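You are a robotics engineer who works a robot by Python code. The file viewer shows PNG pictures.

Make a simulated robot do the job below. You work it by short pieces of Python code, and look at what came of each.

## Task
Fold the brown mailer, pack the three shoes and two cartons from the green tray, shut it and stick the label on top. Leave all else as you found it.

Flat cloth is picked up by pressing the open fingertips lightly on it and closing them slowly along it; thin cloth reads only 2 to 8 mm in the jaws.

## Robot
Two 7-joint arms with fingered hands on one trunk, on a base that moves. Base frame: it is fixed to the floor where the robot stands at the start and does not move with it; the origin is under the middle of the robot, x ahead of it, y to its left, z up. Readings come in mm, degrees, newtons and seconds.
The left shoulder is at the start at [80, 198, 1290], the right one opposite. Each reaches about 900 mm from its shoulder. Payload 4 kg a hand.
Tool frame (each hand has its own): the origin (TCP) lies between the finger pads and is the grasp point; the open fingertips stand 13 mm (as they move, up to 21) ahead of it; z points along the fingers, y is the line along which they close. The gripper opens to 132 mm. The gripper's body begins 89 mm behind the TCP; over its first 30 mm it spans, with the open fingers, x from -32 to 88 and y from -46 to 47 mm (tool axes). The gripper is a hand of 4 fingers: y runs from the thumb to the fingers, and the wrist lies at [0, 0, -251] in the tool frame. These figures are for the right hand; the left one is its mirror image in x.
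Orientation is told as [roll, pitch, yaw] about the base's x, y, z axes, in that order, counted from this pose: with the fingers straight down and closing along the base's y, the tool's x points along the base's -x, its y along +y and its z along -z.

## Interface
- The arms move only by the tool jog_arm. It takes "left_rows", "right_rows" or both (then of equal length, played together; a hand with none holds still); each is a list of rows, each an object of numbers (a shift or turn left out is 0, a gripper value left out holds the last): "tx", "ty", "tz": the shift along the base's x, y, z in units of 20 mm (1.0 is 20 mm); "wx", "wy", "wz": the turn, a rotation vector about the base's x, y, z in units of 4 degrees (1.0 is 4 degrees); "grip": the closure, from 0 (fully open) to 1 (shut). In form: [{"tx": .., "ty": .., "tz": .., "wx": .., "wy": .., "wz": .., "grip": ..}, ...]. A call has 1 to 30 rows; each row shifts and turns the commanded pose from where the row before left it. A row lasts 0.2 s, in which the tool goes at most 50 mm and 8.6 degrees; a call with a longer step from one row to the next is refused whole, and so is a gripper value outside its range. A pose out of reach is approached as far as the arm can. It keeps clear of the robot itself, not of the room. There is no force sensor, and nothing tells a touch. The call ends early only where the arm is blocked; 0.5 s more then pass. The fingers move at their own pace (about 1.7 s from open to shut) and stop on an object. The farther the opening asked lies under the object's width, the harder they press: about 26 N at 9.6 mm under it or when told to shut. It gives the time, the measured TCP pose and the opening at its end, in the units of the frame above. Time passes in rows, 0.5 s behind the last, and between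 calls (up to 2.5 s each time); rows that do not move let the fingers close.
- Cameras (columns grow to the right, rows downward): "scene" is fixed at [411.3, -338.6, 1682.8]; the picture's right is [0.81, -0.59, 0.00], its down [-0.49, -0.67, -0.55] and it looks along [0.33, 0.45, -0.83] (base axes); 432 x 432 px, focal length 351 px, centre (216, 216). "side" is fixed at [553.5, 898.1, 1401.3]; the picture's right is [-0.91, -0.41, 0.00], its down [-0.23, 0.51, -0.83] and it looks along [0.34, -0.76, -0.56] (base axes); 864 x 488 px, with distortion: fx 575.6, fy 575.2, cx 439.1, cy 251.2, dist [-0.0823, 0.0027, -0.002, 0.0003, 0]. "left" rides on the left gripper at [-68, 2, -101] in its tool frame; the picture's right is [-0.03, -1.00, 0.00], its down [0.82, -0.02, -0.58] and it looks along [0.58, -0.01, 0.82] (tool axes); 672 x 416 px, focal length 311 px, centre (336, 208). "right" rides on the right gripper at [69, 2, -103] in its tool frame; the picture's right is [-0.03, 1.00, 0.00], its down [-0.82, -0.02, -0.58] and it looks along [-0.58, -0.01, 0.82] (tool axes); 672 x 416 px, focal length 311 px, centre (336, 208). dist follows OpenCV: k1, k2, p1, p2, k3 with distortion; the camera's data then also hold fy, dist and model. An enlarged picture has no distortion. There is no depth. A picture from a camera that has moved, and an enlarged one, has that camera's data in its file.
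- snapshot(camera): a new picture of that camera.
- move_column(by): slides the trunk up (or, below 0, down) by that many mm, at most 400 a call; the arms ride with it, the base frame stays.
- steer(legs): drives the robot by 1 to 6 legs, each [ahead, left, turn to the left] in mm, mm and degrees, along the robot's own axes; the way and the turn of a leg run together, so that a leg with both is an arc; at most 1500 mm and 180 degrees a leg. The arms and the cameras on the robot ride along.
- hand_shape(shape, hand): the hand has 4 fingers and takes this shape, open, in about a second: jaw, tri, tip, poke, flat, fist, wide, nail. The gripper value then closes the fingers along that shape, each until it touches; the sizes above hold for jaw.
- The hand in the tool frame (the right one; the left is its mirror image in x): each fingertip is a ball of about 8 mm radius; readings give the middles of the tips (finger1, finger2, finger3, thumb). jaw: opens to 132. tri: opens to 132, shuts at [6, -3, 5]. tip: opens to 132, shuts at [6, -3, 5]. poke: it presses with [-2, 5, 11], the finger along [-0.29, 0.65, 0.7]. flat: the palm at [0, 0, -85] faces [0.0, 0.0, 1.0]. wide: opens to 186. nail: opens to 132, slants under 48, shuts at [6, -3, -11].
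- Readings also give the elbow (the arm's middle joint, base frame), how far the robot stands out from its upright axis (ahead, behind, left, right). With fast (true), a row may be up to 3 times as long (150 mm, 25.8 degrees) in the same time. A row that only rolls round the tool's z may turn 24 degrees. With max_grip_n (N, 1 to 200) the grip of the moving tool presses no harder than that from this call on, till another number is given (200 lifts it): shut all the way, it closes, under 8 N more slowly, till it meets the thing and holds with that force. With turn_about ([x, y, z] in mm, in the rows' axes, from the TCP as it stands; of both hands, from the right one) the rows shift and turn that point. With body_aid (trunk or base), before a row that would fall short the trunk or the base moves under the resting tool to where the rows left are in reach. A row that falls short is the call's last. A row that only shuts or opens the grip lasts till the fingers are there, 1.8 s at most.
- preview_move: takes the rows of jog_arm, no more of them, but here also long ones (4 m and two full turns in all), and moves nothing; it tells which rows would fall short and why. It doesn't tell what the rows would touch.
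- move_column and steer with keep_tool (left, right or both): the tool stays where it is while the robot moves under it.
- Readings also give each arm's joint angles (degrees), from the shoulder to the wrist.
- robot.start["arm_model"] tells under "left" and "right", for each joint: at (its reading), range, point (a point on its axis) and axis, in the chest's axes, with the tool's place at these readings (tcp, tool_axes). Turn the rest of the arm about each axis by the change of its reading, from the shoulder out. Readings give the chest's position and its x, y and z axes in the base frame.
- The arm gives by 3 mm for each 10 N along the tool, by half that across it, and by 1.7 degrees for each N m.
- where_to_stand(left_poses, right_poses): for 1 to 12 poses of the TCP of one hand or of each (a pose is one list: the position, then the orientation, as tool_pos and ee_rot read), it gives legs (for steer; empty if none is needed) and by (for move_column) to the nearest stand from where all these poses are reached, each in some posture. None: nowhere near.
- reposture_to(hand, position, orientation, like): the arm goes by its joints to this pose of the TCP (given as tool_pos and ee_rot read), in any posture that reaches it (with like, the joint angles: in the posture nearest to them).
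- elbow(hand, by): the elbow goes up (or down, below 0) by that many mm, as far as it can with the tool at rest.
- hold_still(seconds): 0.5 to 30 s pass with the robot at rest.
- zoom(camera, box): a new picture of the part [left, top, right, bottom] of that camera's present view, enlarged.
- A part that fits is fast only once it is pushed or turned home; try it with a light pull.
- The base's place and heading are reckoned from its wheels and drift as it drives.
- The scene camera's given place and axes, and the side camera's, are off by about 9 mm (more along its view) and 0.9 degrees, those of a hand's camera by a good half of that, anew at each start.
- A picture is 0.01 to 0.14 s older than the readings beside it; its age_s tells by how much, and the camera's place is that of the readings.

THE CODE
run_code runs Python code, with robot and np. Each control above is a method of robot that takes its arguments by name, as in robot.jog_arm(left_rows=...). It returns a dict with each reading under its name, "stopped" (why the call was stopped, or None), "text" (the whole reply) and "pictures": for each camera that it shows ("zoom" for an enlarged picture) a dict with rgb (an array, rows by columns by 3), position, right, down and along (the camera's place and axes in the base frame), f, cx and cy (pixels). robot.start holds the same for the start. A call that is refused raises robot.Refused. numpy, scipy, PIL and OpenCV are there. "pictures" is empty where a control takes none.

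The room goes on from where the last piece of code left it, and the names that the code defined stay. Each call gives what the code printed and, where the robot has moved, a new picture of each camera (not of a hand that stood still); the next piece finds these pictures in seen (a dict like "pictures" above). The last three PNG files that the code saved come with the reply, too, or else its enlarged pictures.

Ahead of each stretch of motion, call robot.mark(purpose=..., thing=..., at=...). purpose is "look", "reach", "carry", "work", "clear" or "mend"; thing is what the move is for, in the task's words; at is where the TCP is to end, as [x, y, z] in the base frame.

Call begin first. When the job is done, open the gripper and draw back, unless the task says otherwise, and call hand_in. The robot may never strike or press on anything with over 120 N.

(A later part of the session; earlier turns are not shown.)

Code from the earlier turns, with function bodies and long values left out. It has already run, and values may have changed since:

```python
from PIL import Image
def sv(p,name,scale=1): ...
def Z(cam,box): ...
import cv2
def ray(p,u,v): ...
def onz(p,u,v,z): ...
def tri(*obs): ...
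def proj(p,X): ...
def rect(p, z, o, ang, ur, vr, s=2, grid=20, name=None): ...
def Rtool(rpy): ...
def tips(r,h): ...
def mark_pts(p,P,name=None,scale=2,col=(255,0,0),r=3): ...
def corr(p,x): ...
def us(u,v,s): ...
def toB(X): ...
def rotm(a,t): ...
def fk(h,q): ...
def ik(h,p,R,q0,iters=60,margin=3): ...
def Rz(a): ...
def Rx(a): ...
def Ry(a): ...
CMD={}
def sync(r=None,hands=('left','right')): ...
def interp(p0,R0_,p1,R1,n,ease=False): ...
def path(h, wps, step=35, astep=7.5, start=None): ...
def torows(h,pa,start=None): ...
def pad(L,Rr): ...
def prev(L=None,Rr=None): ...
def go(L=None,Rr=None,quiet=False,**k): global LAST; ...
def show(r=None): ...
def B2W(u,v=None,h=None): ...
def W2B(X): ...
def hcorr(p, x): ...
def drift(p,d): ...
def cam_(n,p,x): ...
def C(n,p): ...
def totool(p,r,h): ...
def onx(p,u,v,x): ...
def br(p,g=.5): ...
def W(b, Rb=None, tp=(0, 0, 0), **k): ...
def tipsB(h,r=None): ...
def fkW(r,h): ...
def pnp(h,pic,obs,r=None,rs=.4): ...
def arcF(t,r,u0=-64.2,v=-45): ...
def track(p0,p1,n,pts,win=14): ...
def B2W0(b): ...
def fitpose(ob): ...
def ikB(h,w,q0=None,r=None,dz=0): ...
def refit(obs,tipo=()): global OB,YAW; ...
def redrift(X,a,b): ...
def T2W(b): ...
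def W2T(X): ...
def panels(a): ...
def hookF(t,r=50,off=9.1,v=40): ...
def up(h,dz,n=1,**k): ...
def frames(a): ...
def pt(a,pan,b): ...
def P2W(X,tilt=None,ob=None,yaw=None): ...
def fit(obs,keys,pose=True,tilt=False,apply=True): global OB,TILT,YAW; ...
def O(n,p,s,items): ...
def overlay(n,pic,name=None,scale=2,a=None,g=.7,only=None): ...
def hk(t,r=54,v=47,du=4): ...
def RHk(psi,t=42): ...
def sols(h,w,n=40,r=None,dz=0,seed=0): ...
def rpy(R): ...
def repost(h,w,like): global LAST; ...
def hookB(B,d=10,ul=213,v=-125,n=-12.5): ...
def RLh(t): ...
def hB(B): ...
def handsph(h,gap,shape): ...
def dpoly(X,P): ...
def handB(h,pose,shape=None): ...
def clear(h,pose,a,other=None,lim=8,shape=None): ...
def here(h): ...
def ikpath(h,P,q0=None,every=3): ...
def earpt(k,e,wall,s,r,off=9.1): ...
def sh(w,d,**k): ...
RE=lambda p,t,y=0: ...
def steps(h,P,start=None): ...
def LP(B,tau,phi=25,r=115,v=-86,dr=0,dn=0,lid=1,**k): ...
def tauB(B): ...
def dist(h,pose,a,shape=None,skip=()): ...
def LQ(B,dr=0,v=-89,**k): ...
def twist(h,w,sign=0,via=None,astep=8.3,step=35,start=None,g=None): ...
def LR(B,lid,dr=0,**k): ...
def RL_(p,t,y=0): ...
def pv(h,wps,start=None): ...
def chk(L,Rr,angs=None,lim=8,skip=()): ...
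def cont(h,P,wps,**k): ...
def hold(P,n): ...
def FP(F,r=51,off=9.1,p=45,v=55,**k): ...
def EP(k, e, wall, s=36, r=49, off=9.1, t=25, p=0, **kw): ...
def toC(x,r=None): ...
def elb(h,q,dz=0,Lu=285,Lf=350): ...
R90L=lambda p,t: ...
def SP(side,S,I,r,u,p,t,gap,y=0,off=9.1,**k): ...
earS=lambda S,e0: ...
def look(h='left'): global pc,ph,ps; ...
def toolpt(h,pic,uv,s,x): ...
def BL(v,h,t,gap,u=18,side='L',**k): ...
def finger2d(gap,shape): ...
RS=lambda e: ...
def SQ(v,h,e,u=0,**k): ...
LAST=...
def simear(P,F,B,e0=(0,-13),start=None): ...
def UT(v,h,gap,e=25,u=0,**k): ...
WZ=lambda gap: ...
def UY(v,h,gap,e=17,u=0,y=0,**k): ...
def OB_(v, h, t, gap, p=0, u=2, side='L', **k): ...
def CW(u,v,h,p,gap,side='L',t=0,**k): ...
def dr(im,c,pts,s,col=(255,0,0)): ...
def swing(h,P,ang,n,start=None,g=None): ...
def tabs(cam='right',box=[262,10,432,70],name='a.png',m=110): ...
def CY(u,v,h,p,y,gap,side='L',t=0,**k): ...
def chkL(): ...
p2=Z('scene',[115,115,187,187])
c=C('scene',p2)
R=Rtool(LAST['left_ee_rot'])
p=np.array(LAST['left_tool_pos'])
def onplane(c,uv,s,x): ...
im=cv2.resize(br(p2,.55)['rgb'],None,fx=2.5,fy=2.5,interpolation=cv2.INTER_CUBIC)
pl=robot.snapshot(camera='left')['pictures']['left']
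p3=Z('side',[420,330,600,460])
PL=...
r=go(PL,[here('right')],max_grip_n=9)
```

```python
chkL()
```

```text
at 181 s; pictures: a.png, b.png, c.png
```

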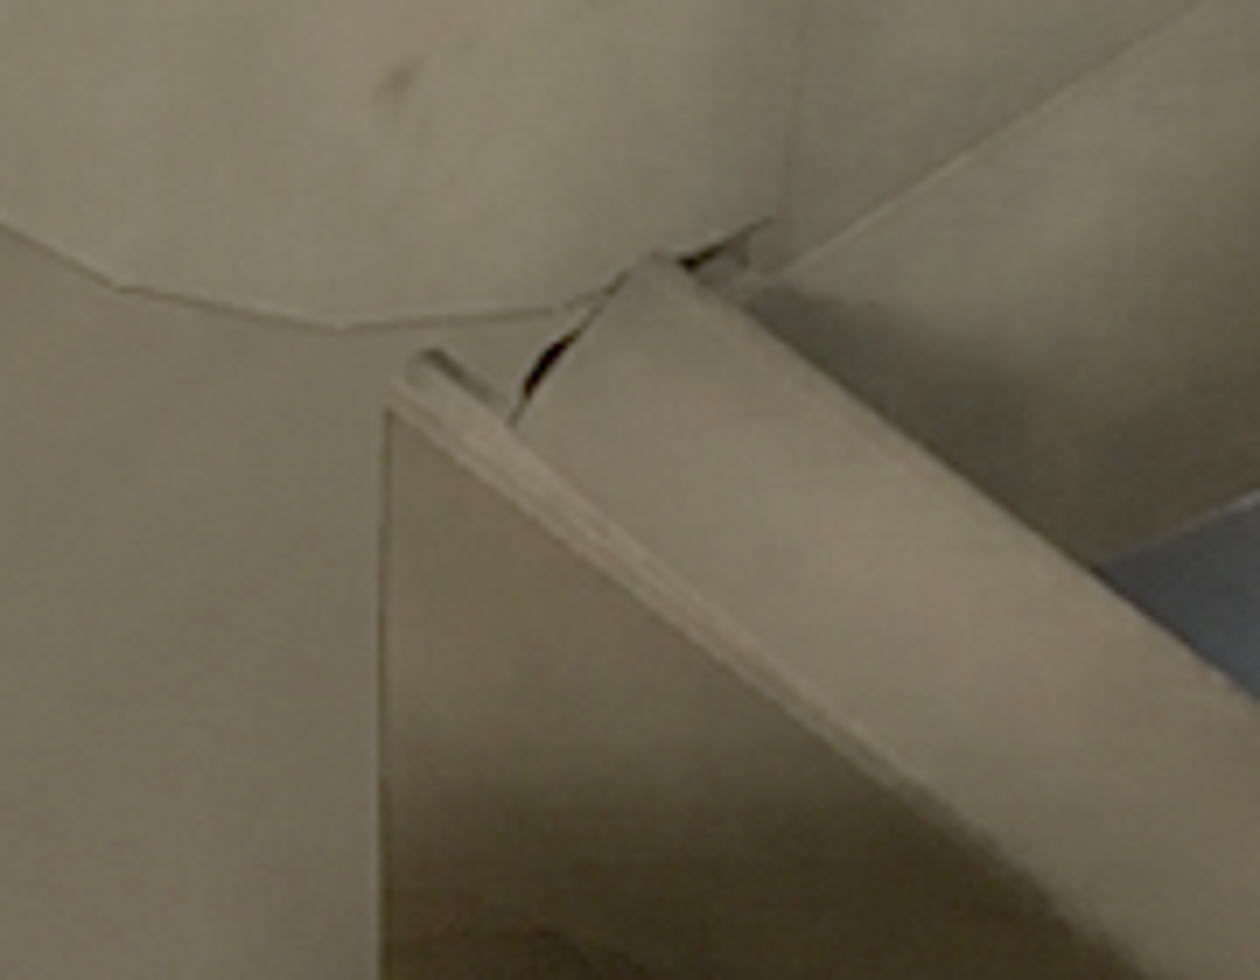

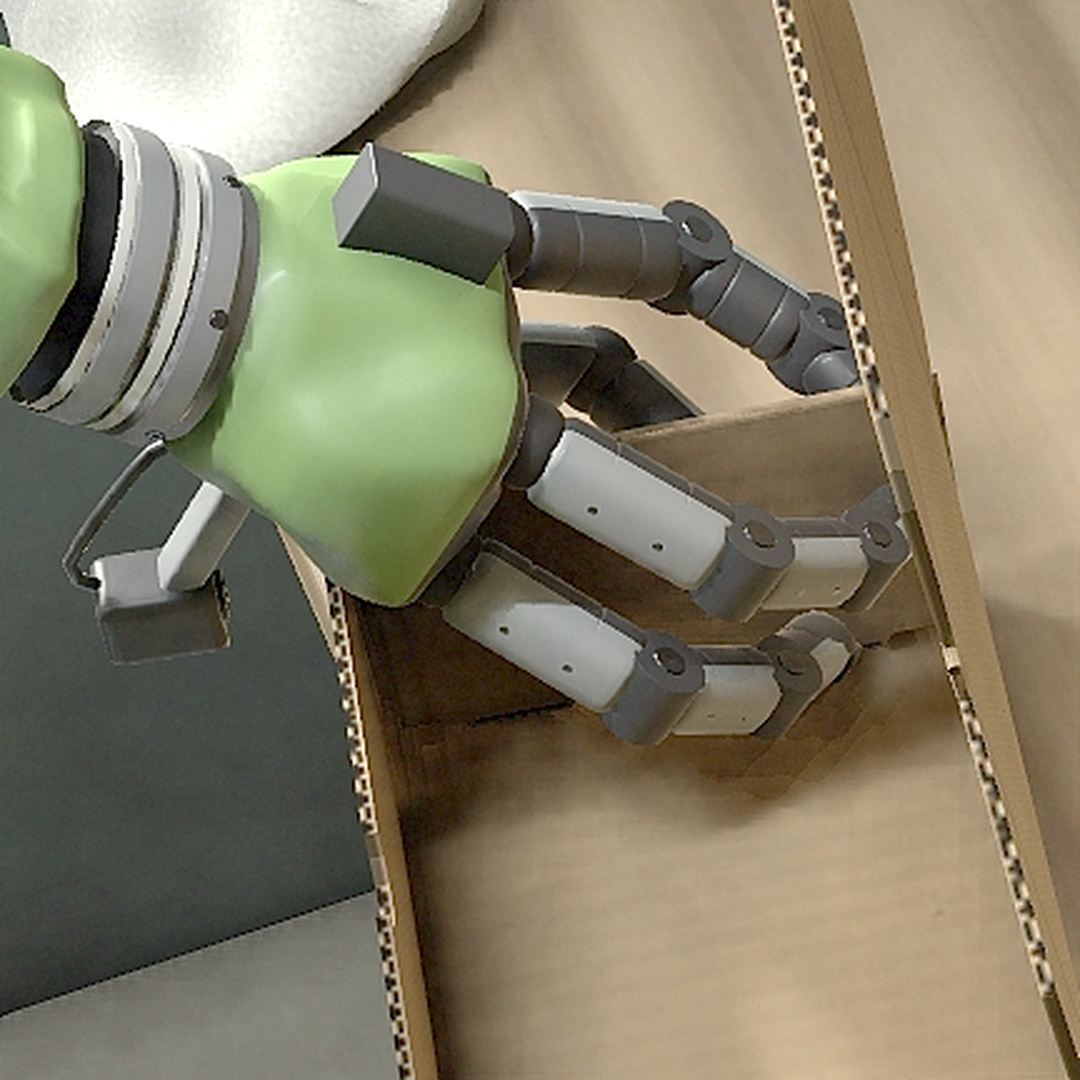

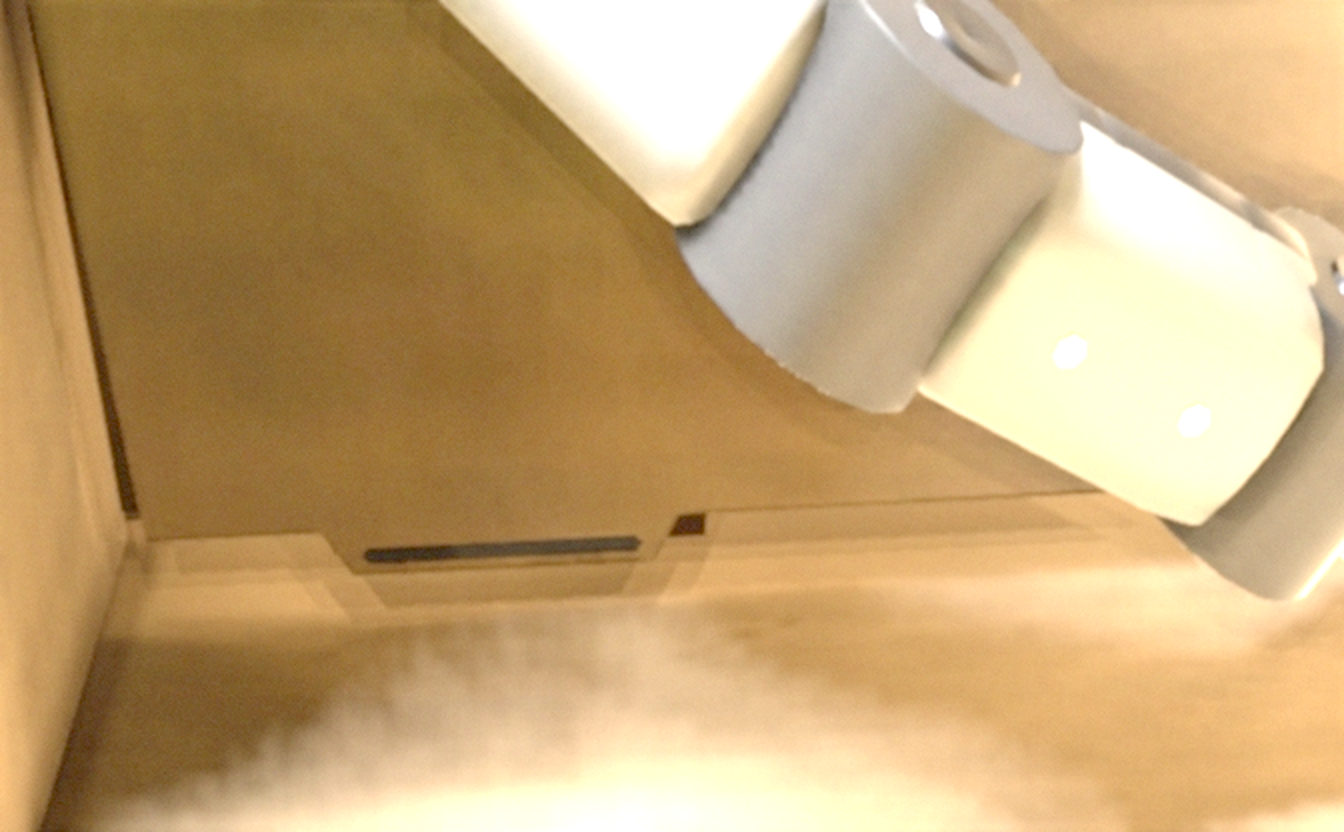

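```python
robot.mark(purpose='work',thing='left inner wall of the mailer',at=CMD['left'][0].tolist())
L=path('left',[CY(44,100,26,53.5,1,0,n=3)]);L=hold(L,3)
r=go(L,None,max_grip_n=20);print(tipsB('left'),r['chest axes'] if 'chest axes' in r else [k for k in r]);chkL()
```

```text
left B [ 39.9 101.4  32.4] err [-1.1  1.9  4.6] aerr 0.9 gap 18.1 q [-4, -34, 47, 87, 23, -55, -86]
right B [  0.4 -96.1  34.1] err [-1.4 -1.7 -2.2] aerr 0.5 gap 127.4 q [14, -21, 66, 31, 108, -109, 20]
t 182.6 chest z 1287.5
[[ 29.4  91.7  17.5]
 [ 52.6  91.9  45.3]
 [ 52.8 111.1  44.9]
 [ 30.9 111.2  17. ]] [[0.9776, -0.2105, -0.0006], [0.2105, 0.9776, 0.0003], [0.0005, -0.0004, 1.0]]
at 183 s; pictures: scene, left, side, a.png, b.png, c.png
```

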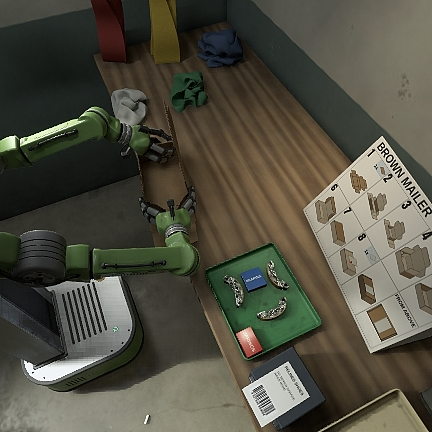

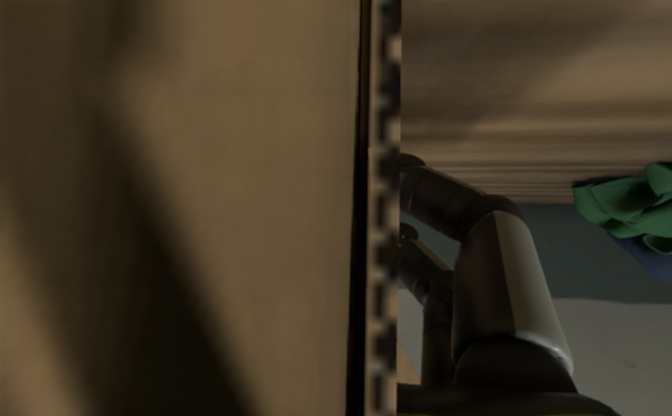

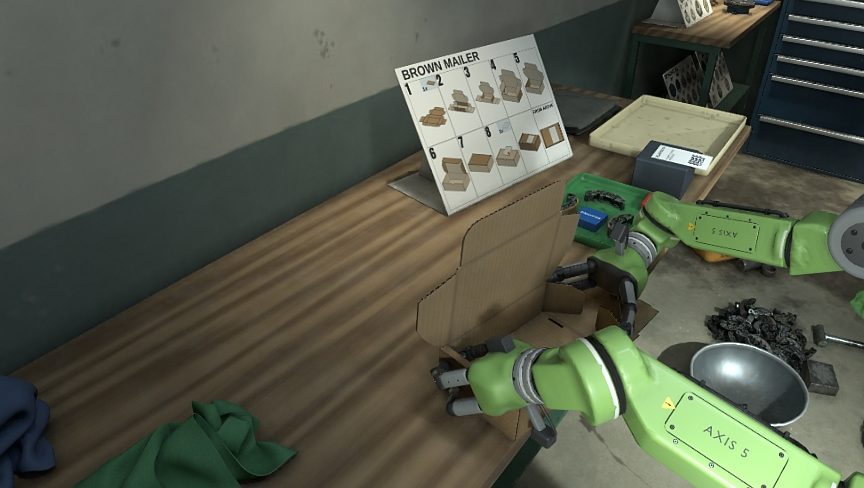

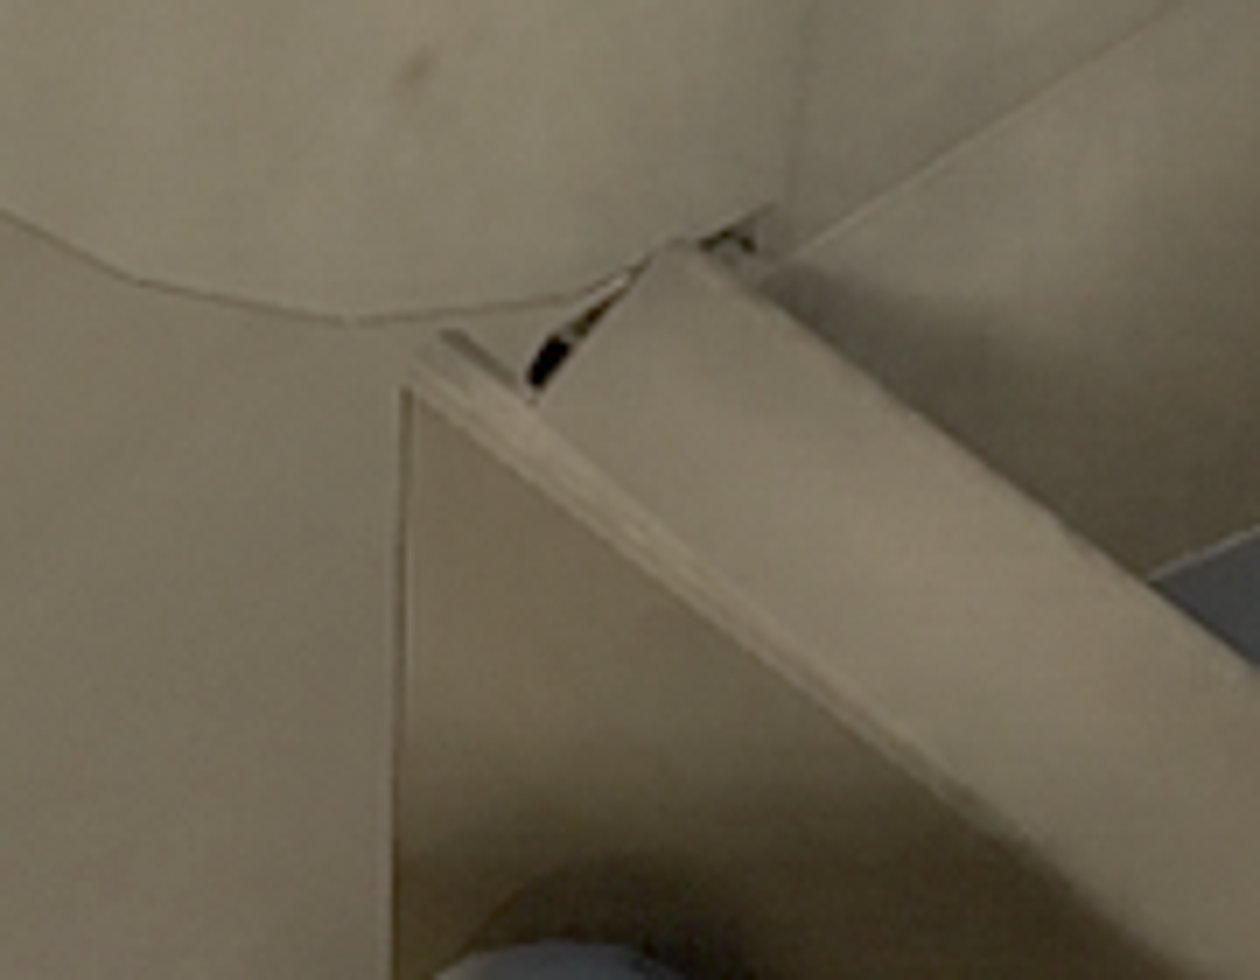

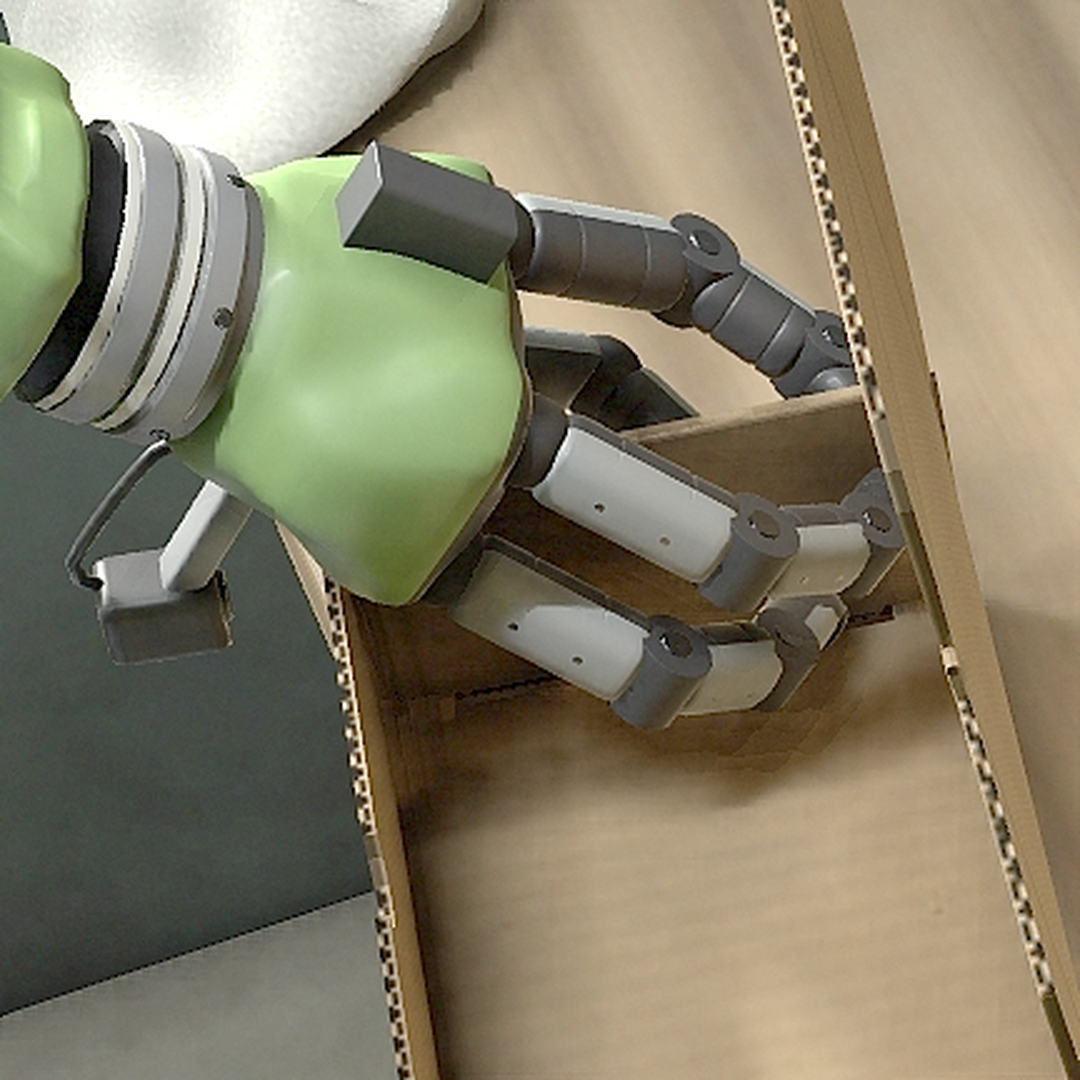

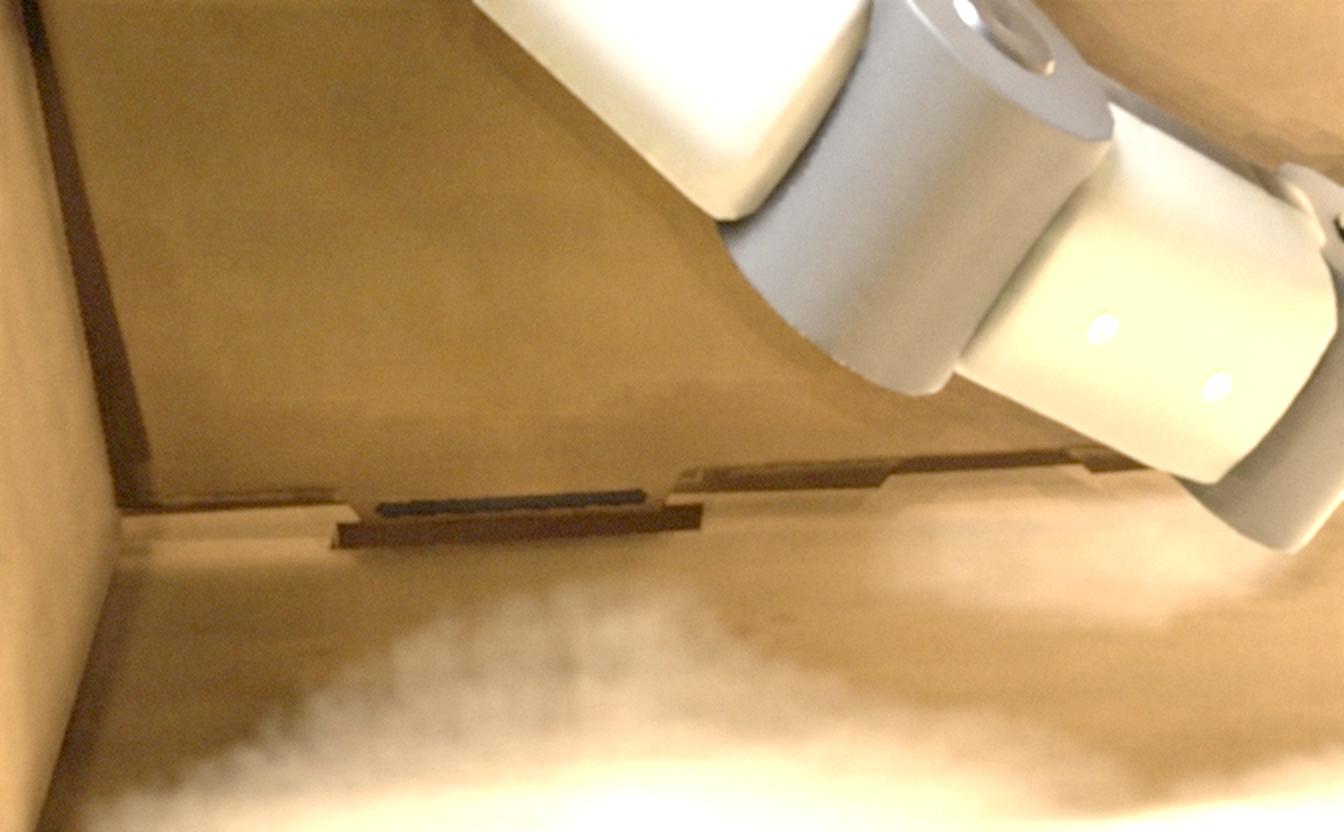

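```python
L=path('left',[CY(44,100,13,53.5,1,0,n=4)]);L=hold(L,1)
robot.mark(purpose='work',thing='left inner wall of the mailer',at=L[-1][0].tolist())
r=go(L,None);print(tipsB('left'),r['chest axes']);chkL()
```

```text
left B [ 40.8 102.2  30.8] err [ 0.1  2.3 16. ] aerr 2.0 gap 18.1 q [-4, -34, 47, 86, 23, -56, -86]
right B [ -0.1 -96.5  35.2] err [-2.  -1.8 -1.1] aerr 1.3 gap 127.6 q [14, -21, 66, 30, 108, -109, 21]
t 183.6 chest z 1289.1
[[ 30.   92.6  16.1]
 [ 53.7  92.7  43.5]
 [ 54.1 111.9  43. ]
 [ 31.6 112.1  15.5]] [[0.9776, -0.2106, 0.0008], [0.2106, 0.9776, 0.0008], [-0.0009, -0.0006, 1.0]]
at 184 s; pictures: scene, side, a.png, b.png, c.png
```

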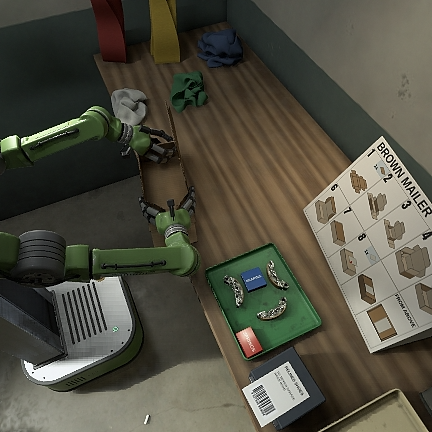

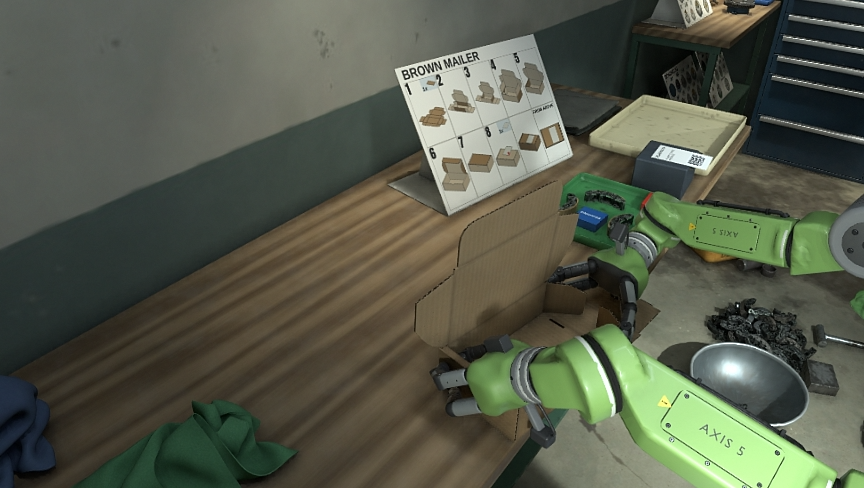

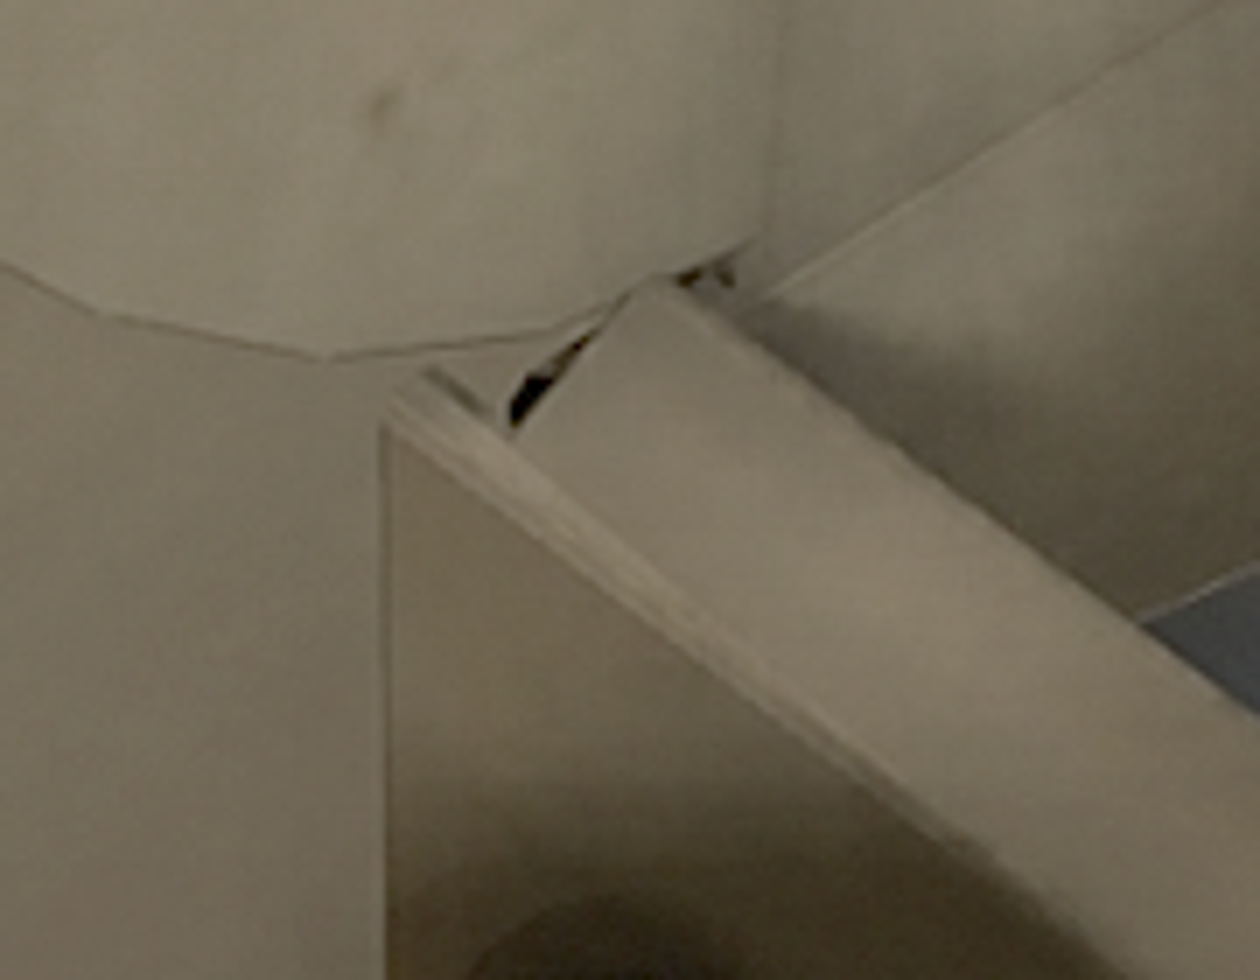

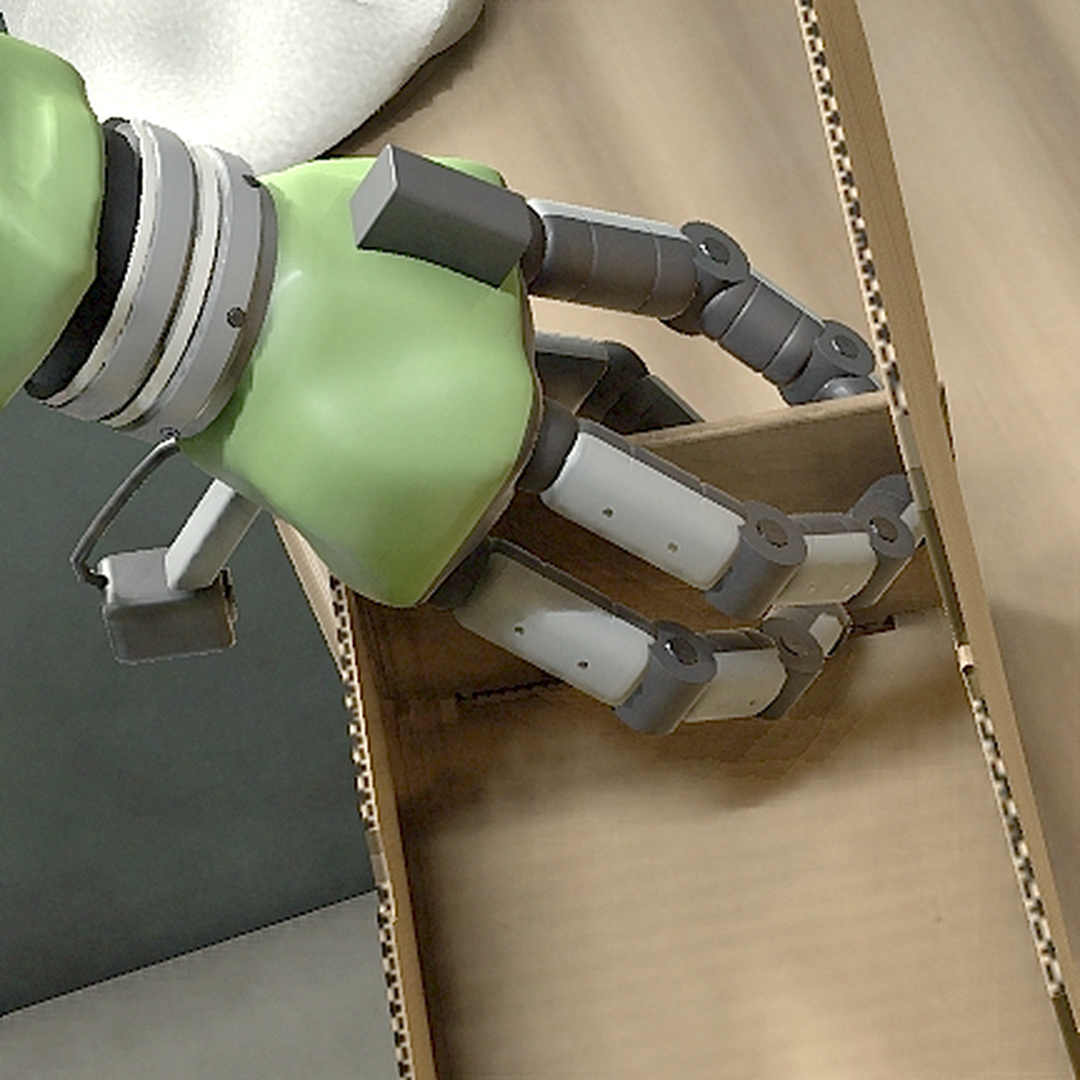

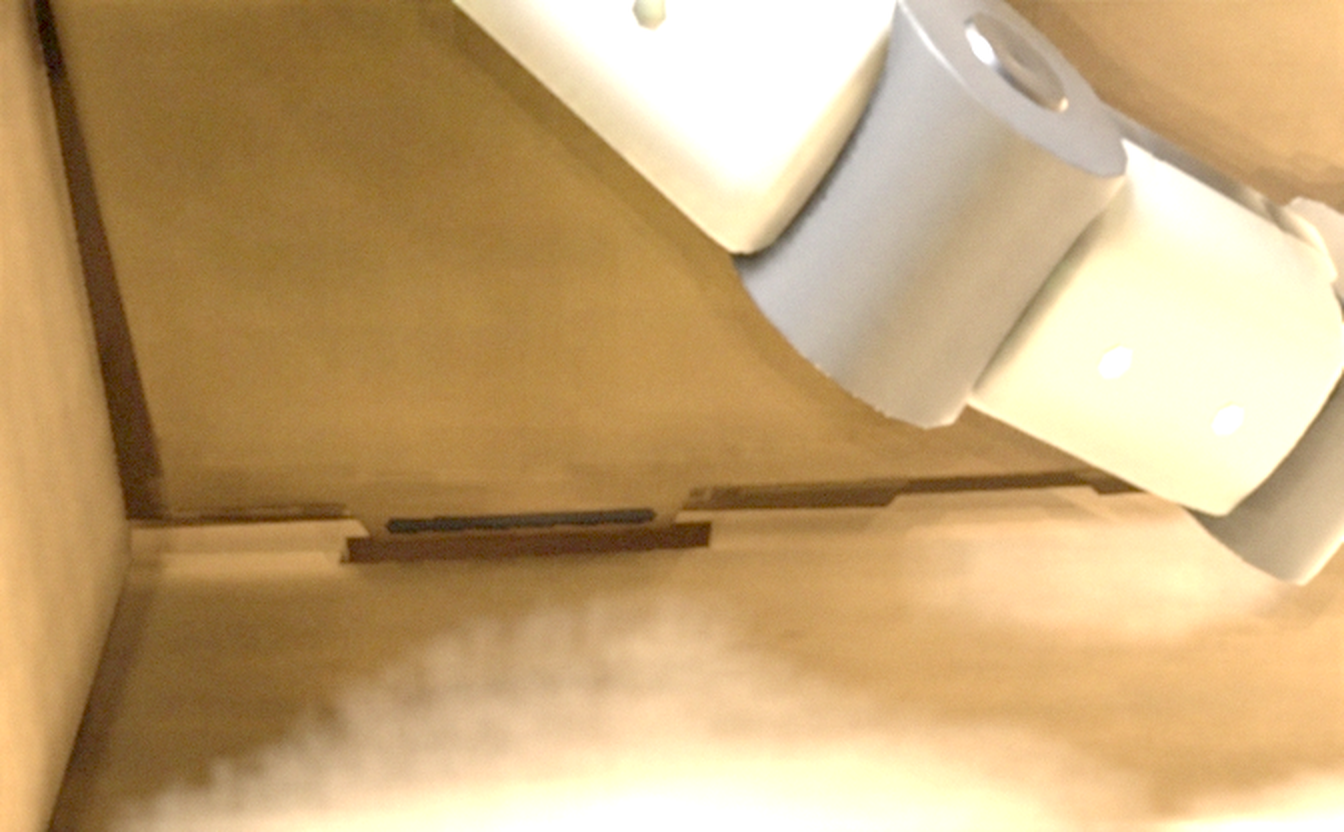

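```python
L=path('left',[CY(44,100,9,53.5,1,0,n=2)]);L=hold(L,2)
robot.mark(purpose='work',thing='left inner wall of the mailer',at=L[-1][0].tolist())
r=go(L,None,max_grip_n=11);print(tipsB('left'),r['chest axes']);chkL()
```

```text
left B [ 41.4 102.4  29.4] err [ 0.7  2.3 18.6] aerr 2.1 gap 19.2 q [-4, -33, 47, 86, 23, -56, -86]
right B [ -0.5 -96.5  35.5] err [-2.4 -1.7 -0.8] aerr 1.2 gap 127.4 q [14, -21, 66, 30, 108, -109, 21]
t 184.9 chest z 1288.6
[[ 30.3  91.5  14.5]
 [ 54.2  92.2  42. ]
 [ 54.6 112.1  41.6]
 [ 32.1 112.3  14.2]] [[0.9776, -0.2106, 0.0014], [0.2106, 0.9776, 0.0009], [-0.0015, -0.0006, 1.0]]
at 185 s; pictures: scene, side, a.png, b.png, c.png
```

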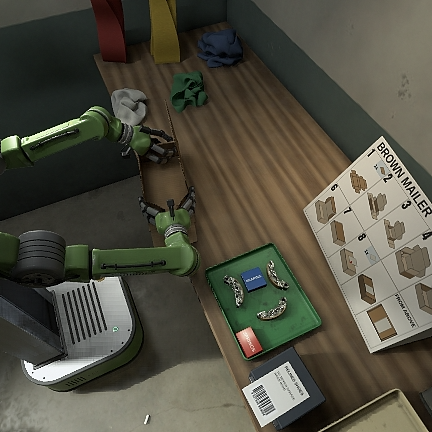

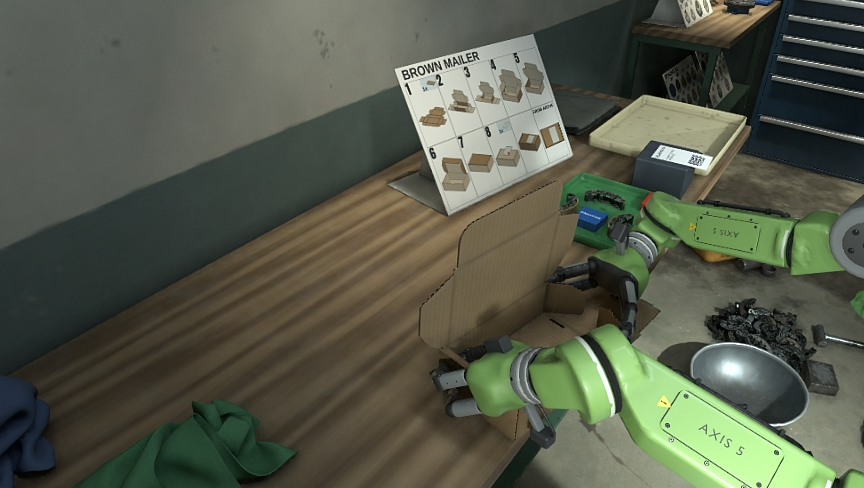

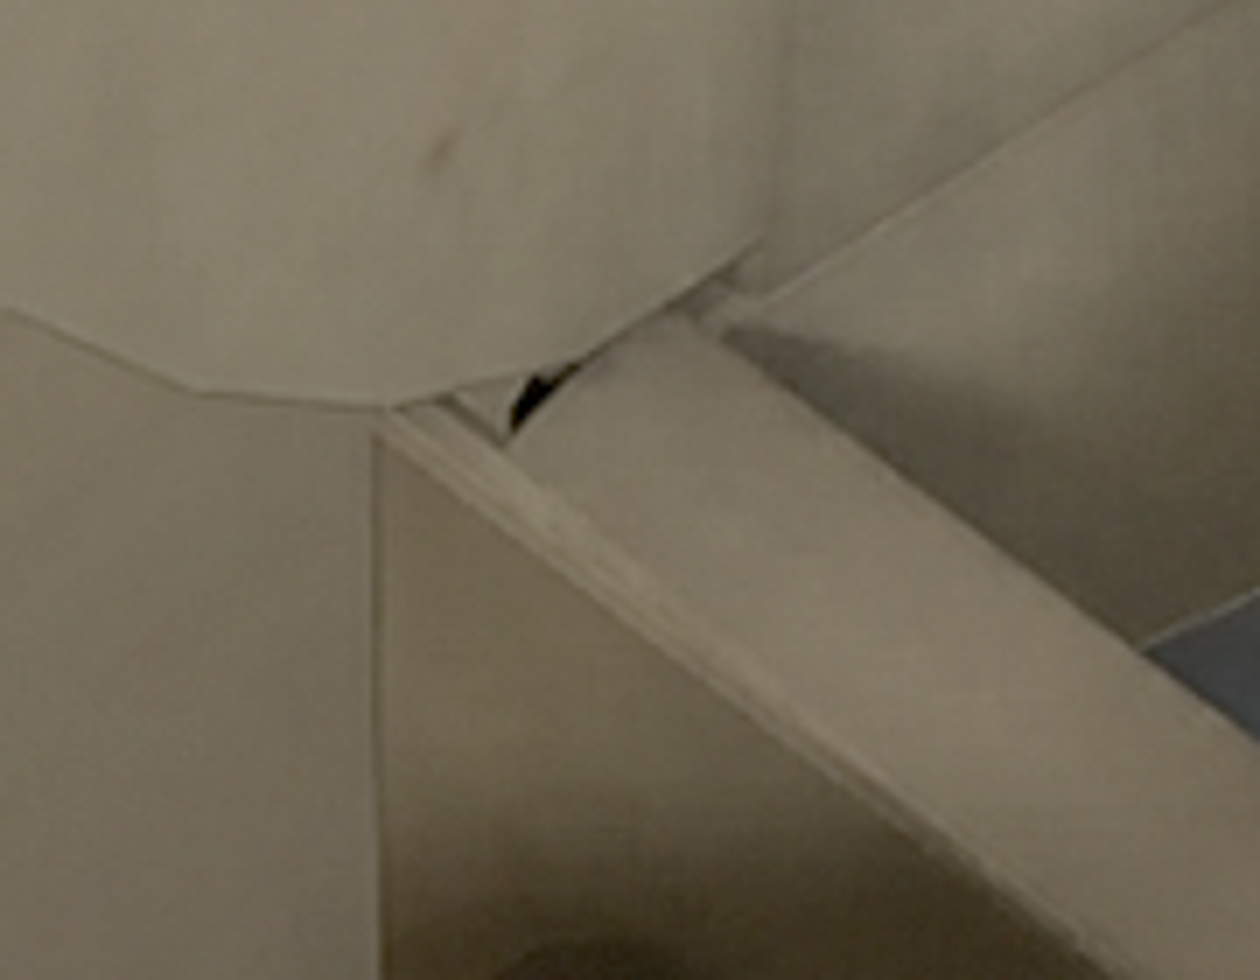

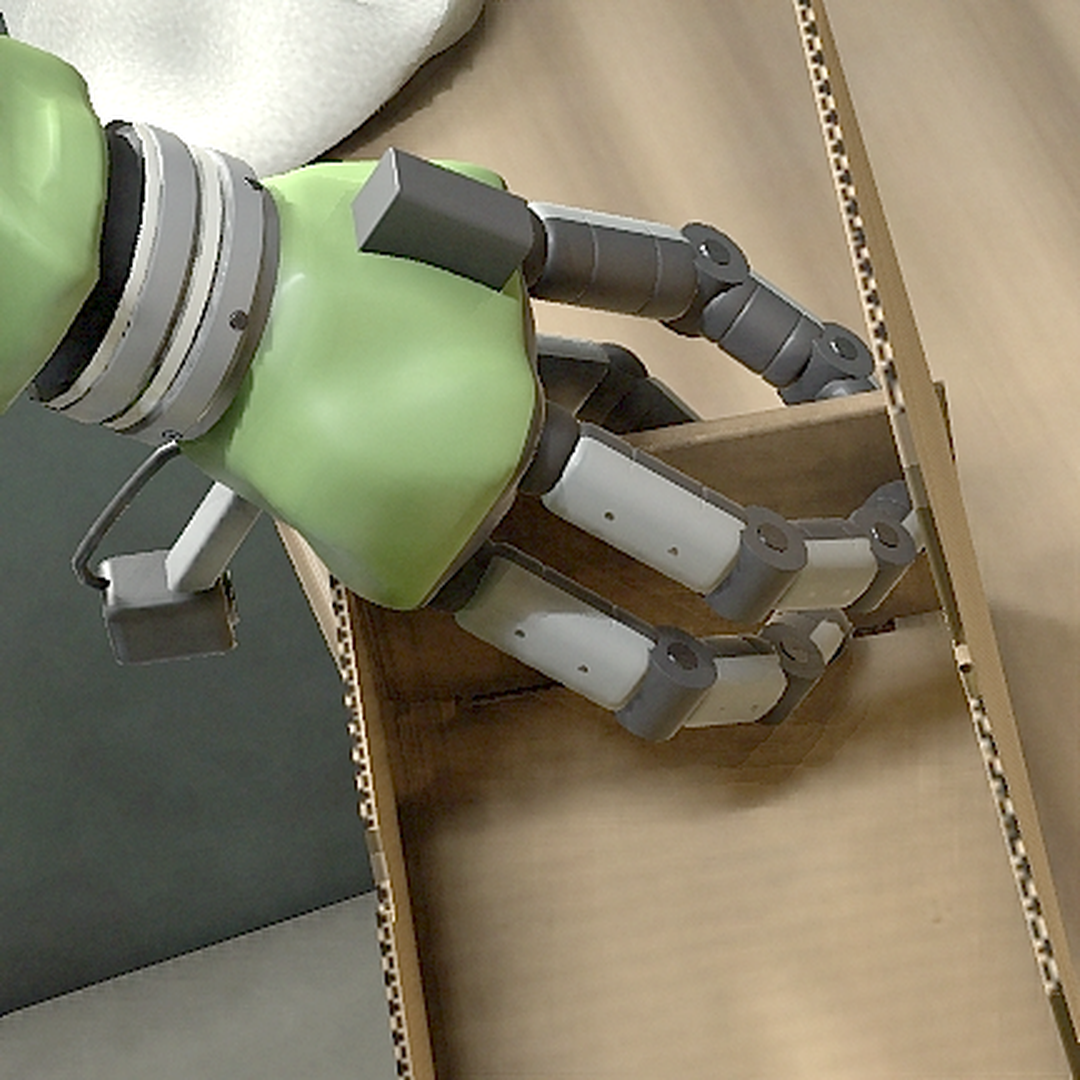

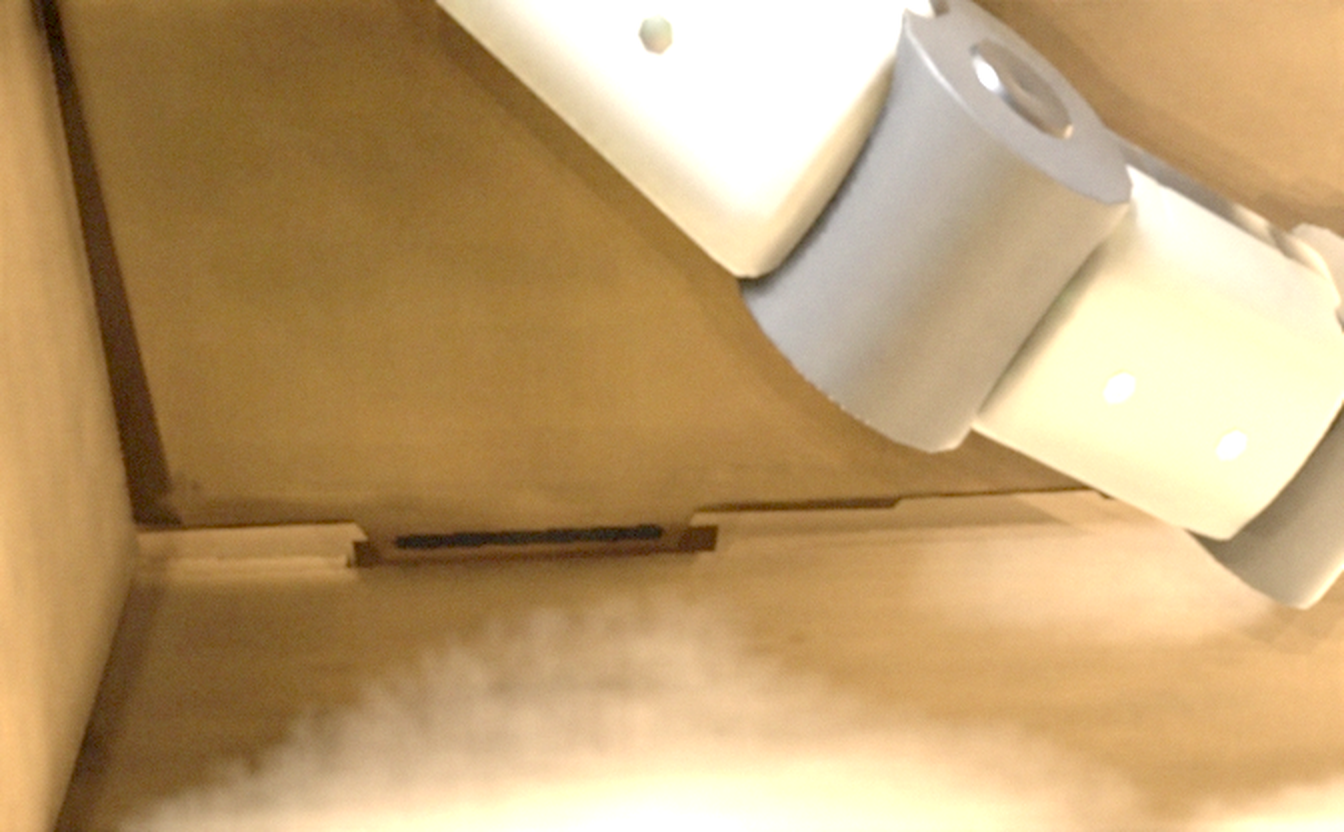

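```python
L=path('left',[CY(44,100,2,53.5,1,0,n=3)]);L=hold(L,1)
robot.mark(purpose='work',thing='left inner wall of the mailer',at=L[-1][0].tolist())
r=go(L,None);print(tipsB('left'),r['chest axes']);print(r['text'][:600]);chkL()
```

```text
left B [ 41.5 102.3  29.1] err [ 0.8  2.1 25.3] aerr 2.2 gap 19.1 q [-4, -33, 47, 85, 24, -56, -86]
right B [ -1.5 -96.4  35.3] err [-3.3 -1.2 -1. ] aerr 1.1 gap 127.4 q [14, -21, 66, 30, 108, -109, 21]
t 186.2 chest z 1287.8
[[ 30.5  91.2  14.3]
 [ 54.4  92.2  41.8]
 [ 54.8 112.1  41.2]
 [ 32.3 112.   13.7]] [[0.9776, -0.2104, 0.0025], [0.2104, 0.9776, 0.0008], [-0.0026, -0.0003, 1.0]]
time: 186.2
left_tool_pos: [772.1, 412.5, 848.9]
left_ee_rot: [0.9, 51.4, 156.6]
left_finger_gap: 19.1
left_shape: jaw
left_fingertips: [[-18.4, 11.2, 0.8], [18.0, 10.0, 2.3], [17.7, -9.9, 2.6], [-17.8, -9.7, 2.1]]
left_joint angles: [-3.7, -33.1, 46.9, 85.1, 24.0, -56.3, -85.7]
left_elbow: [300.9, 578.3, 991.6]
right_tool_pos: [654.8, 246.4, 855.1]
right_ee_rot: [-3.3, 73.3, -115.5]
right_finger_gap: 127.4
right_shape: wide
right_fingertips: [[17.6, 73.5, 2.8], [-17.8, 72.5, 4.9], [-19.0, -75.2, 3.3], [19.2, -74.9, 3.1]]
right_joint angles: [14.0, -20.9, 66.0, 30.5, 107.8, -109.0, 21.2]
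right
at 186 s; pictures: scene, side, a.png, b.png, c.png
```

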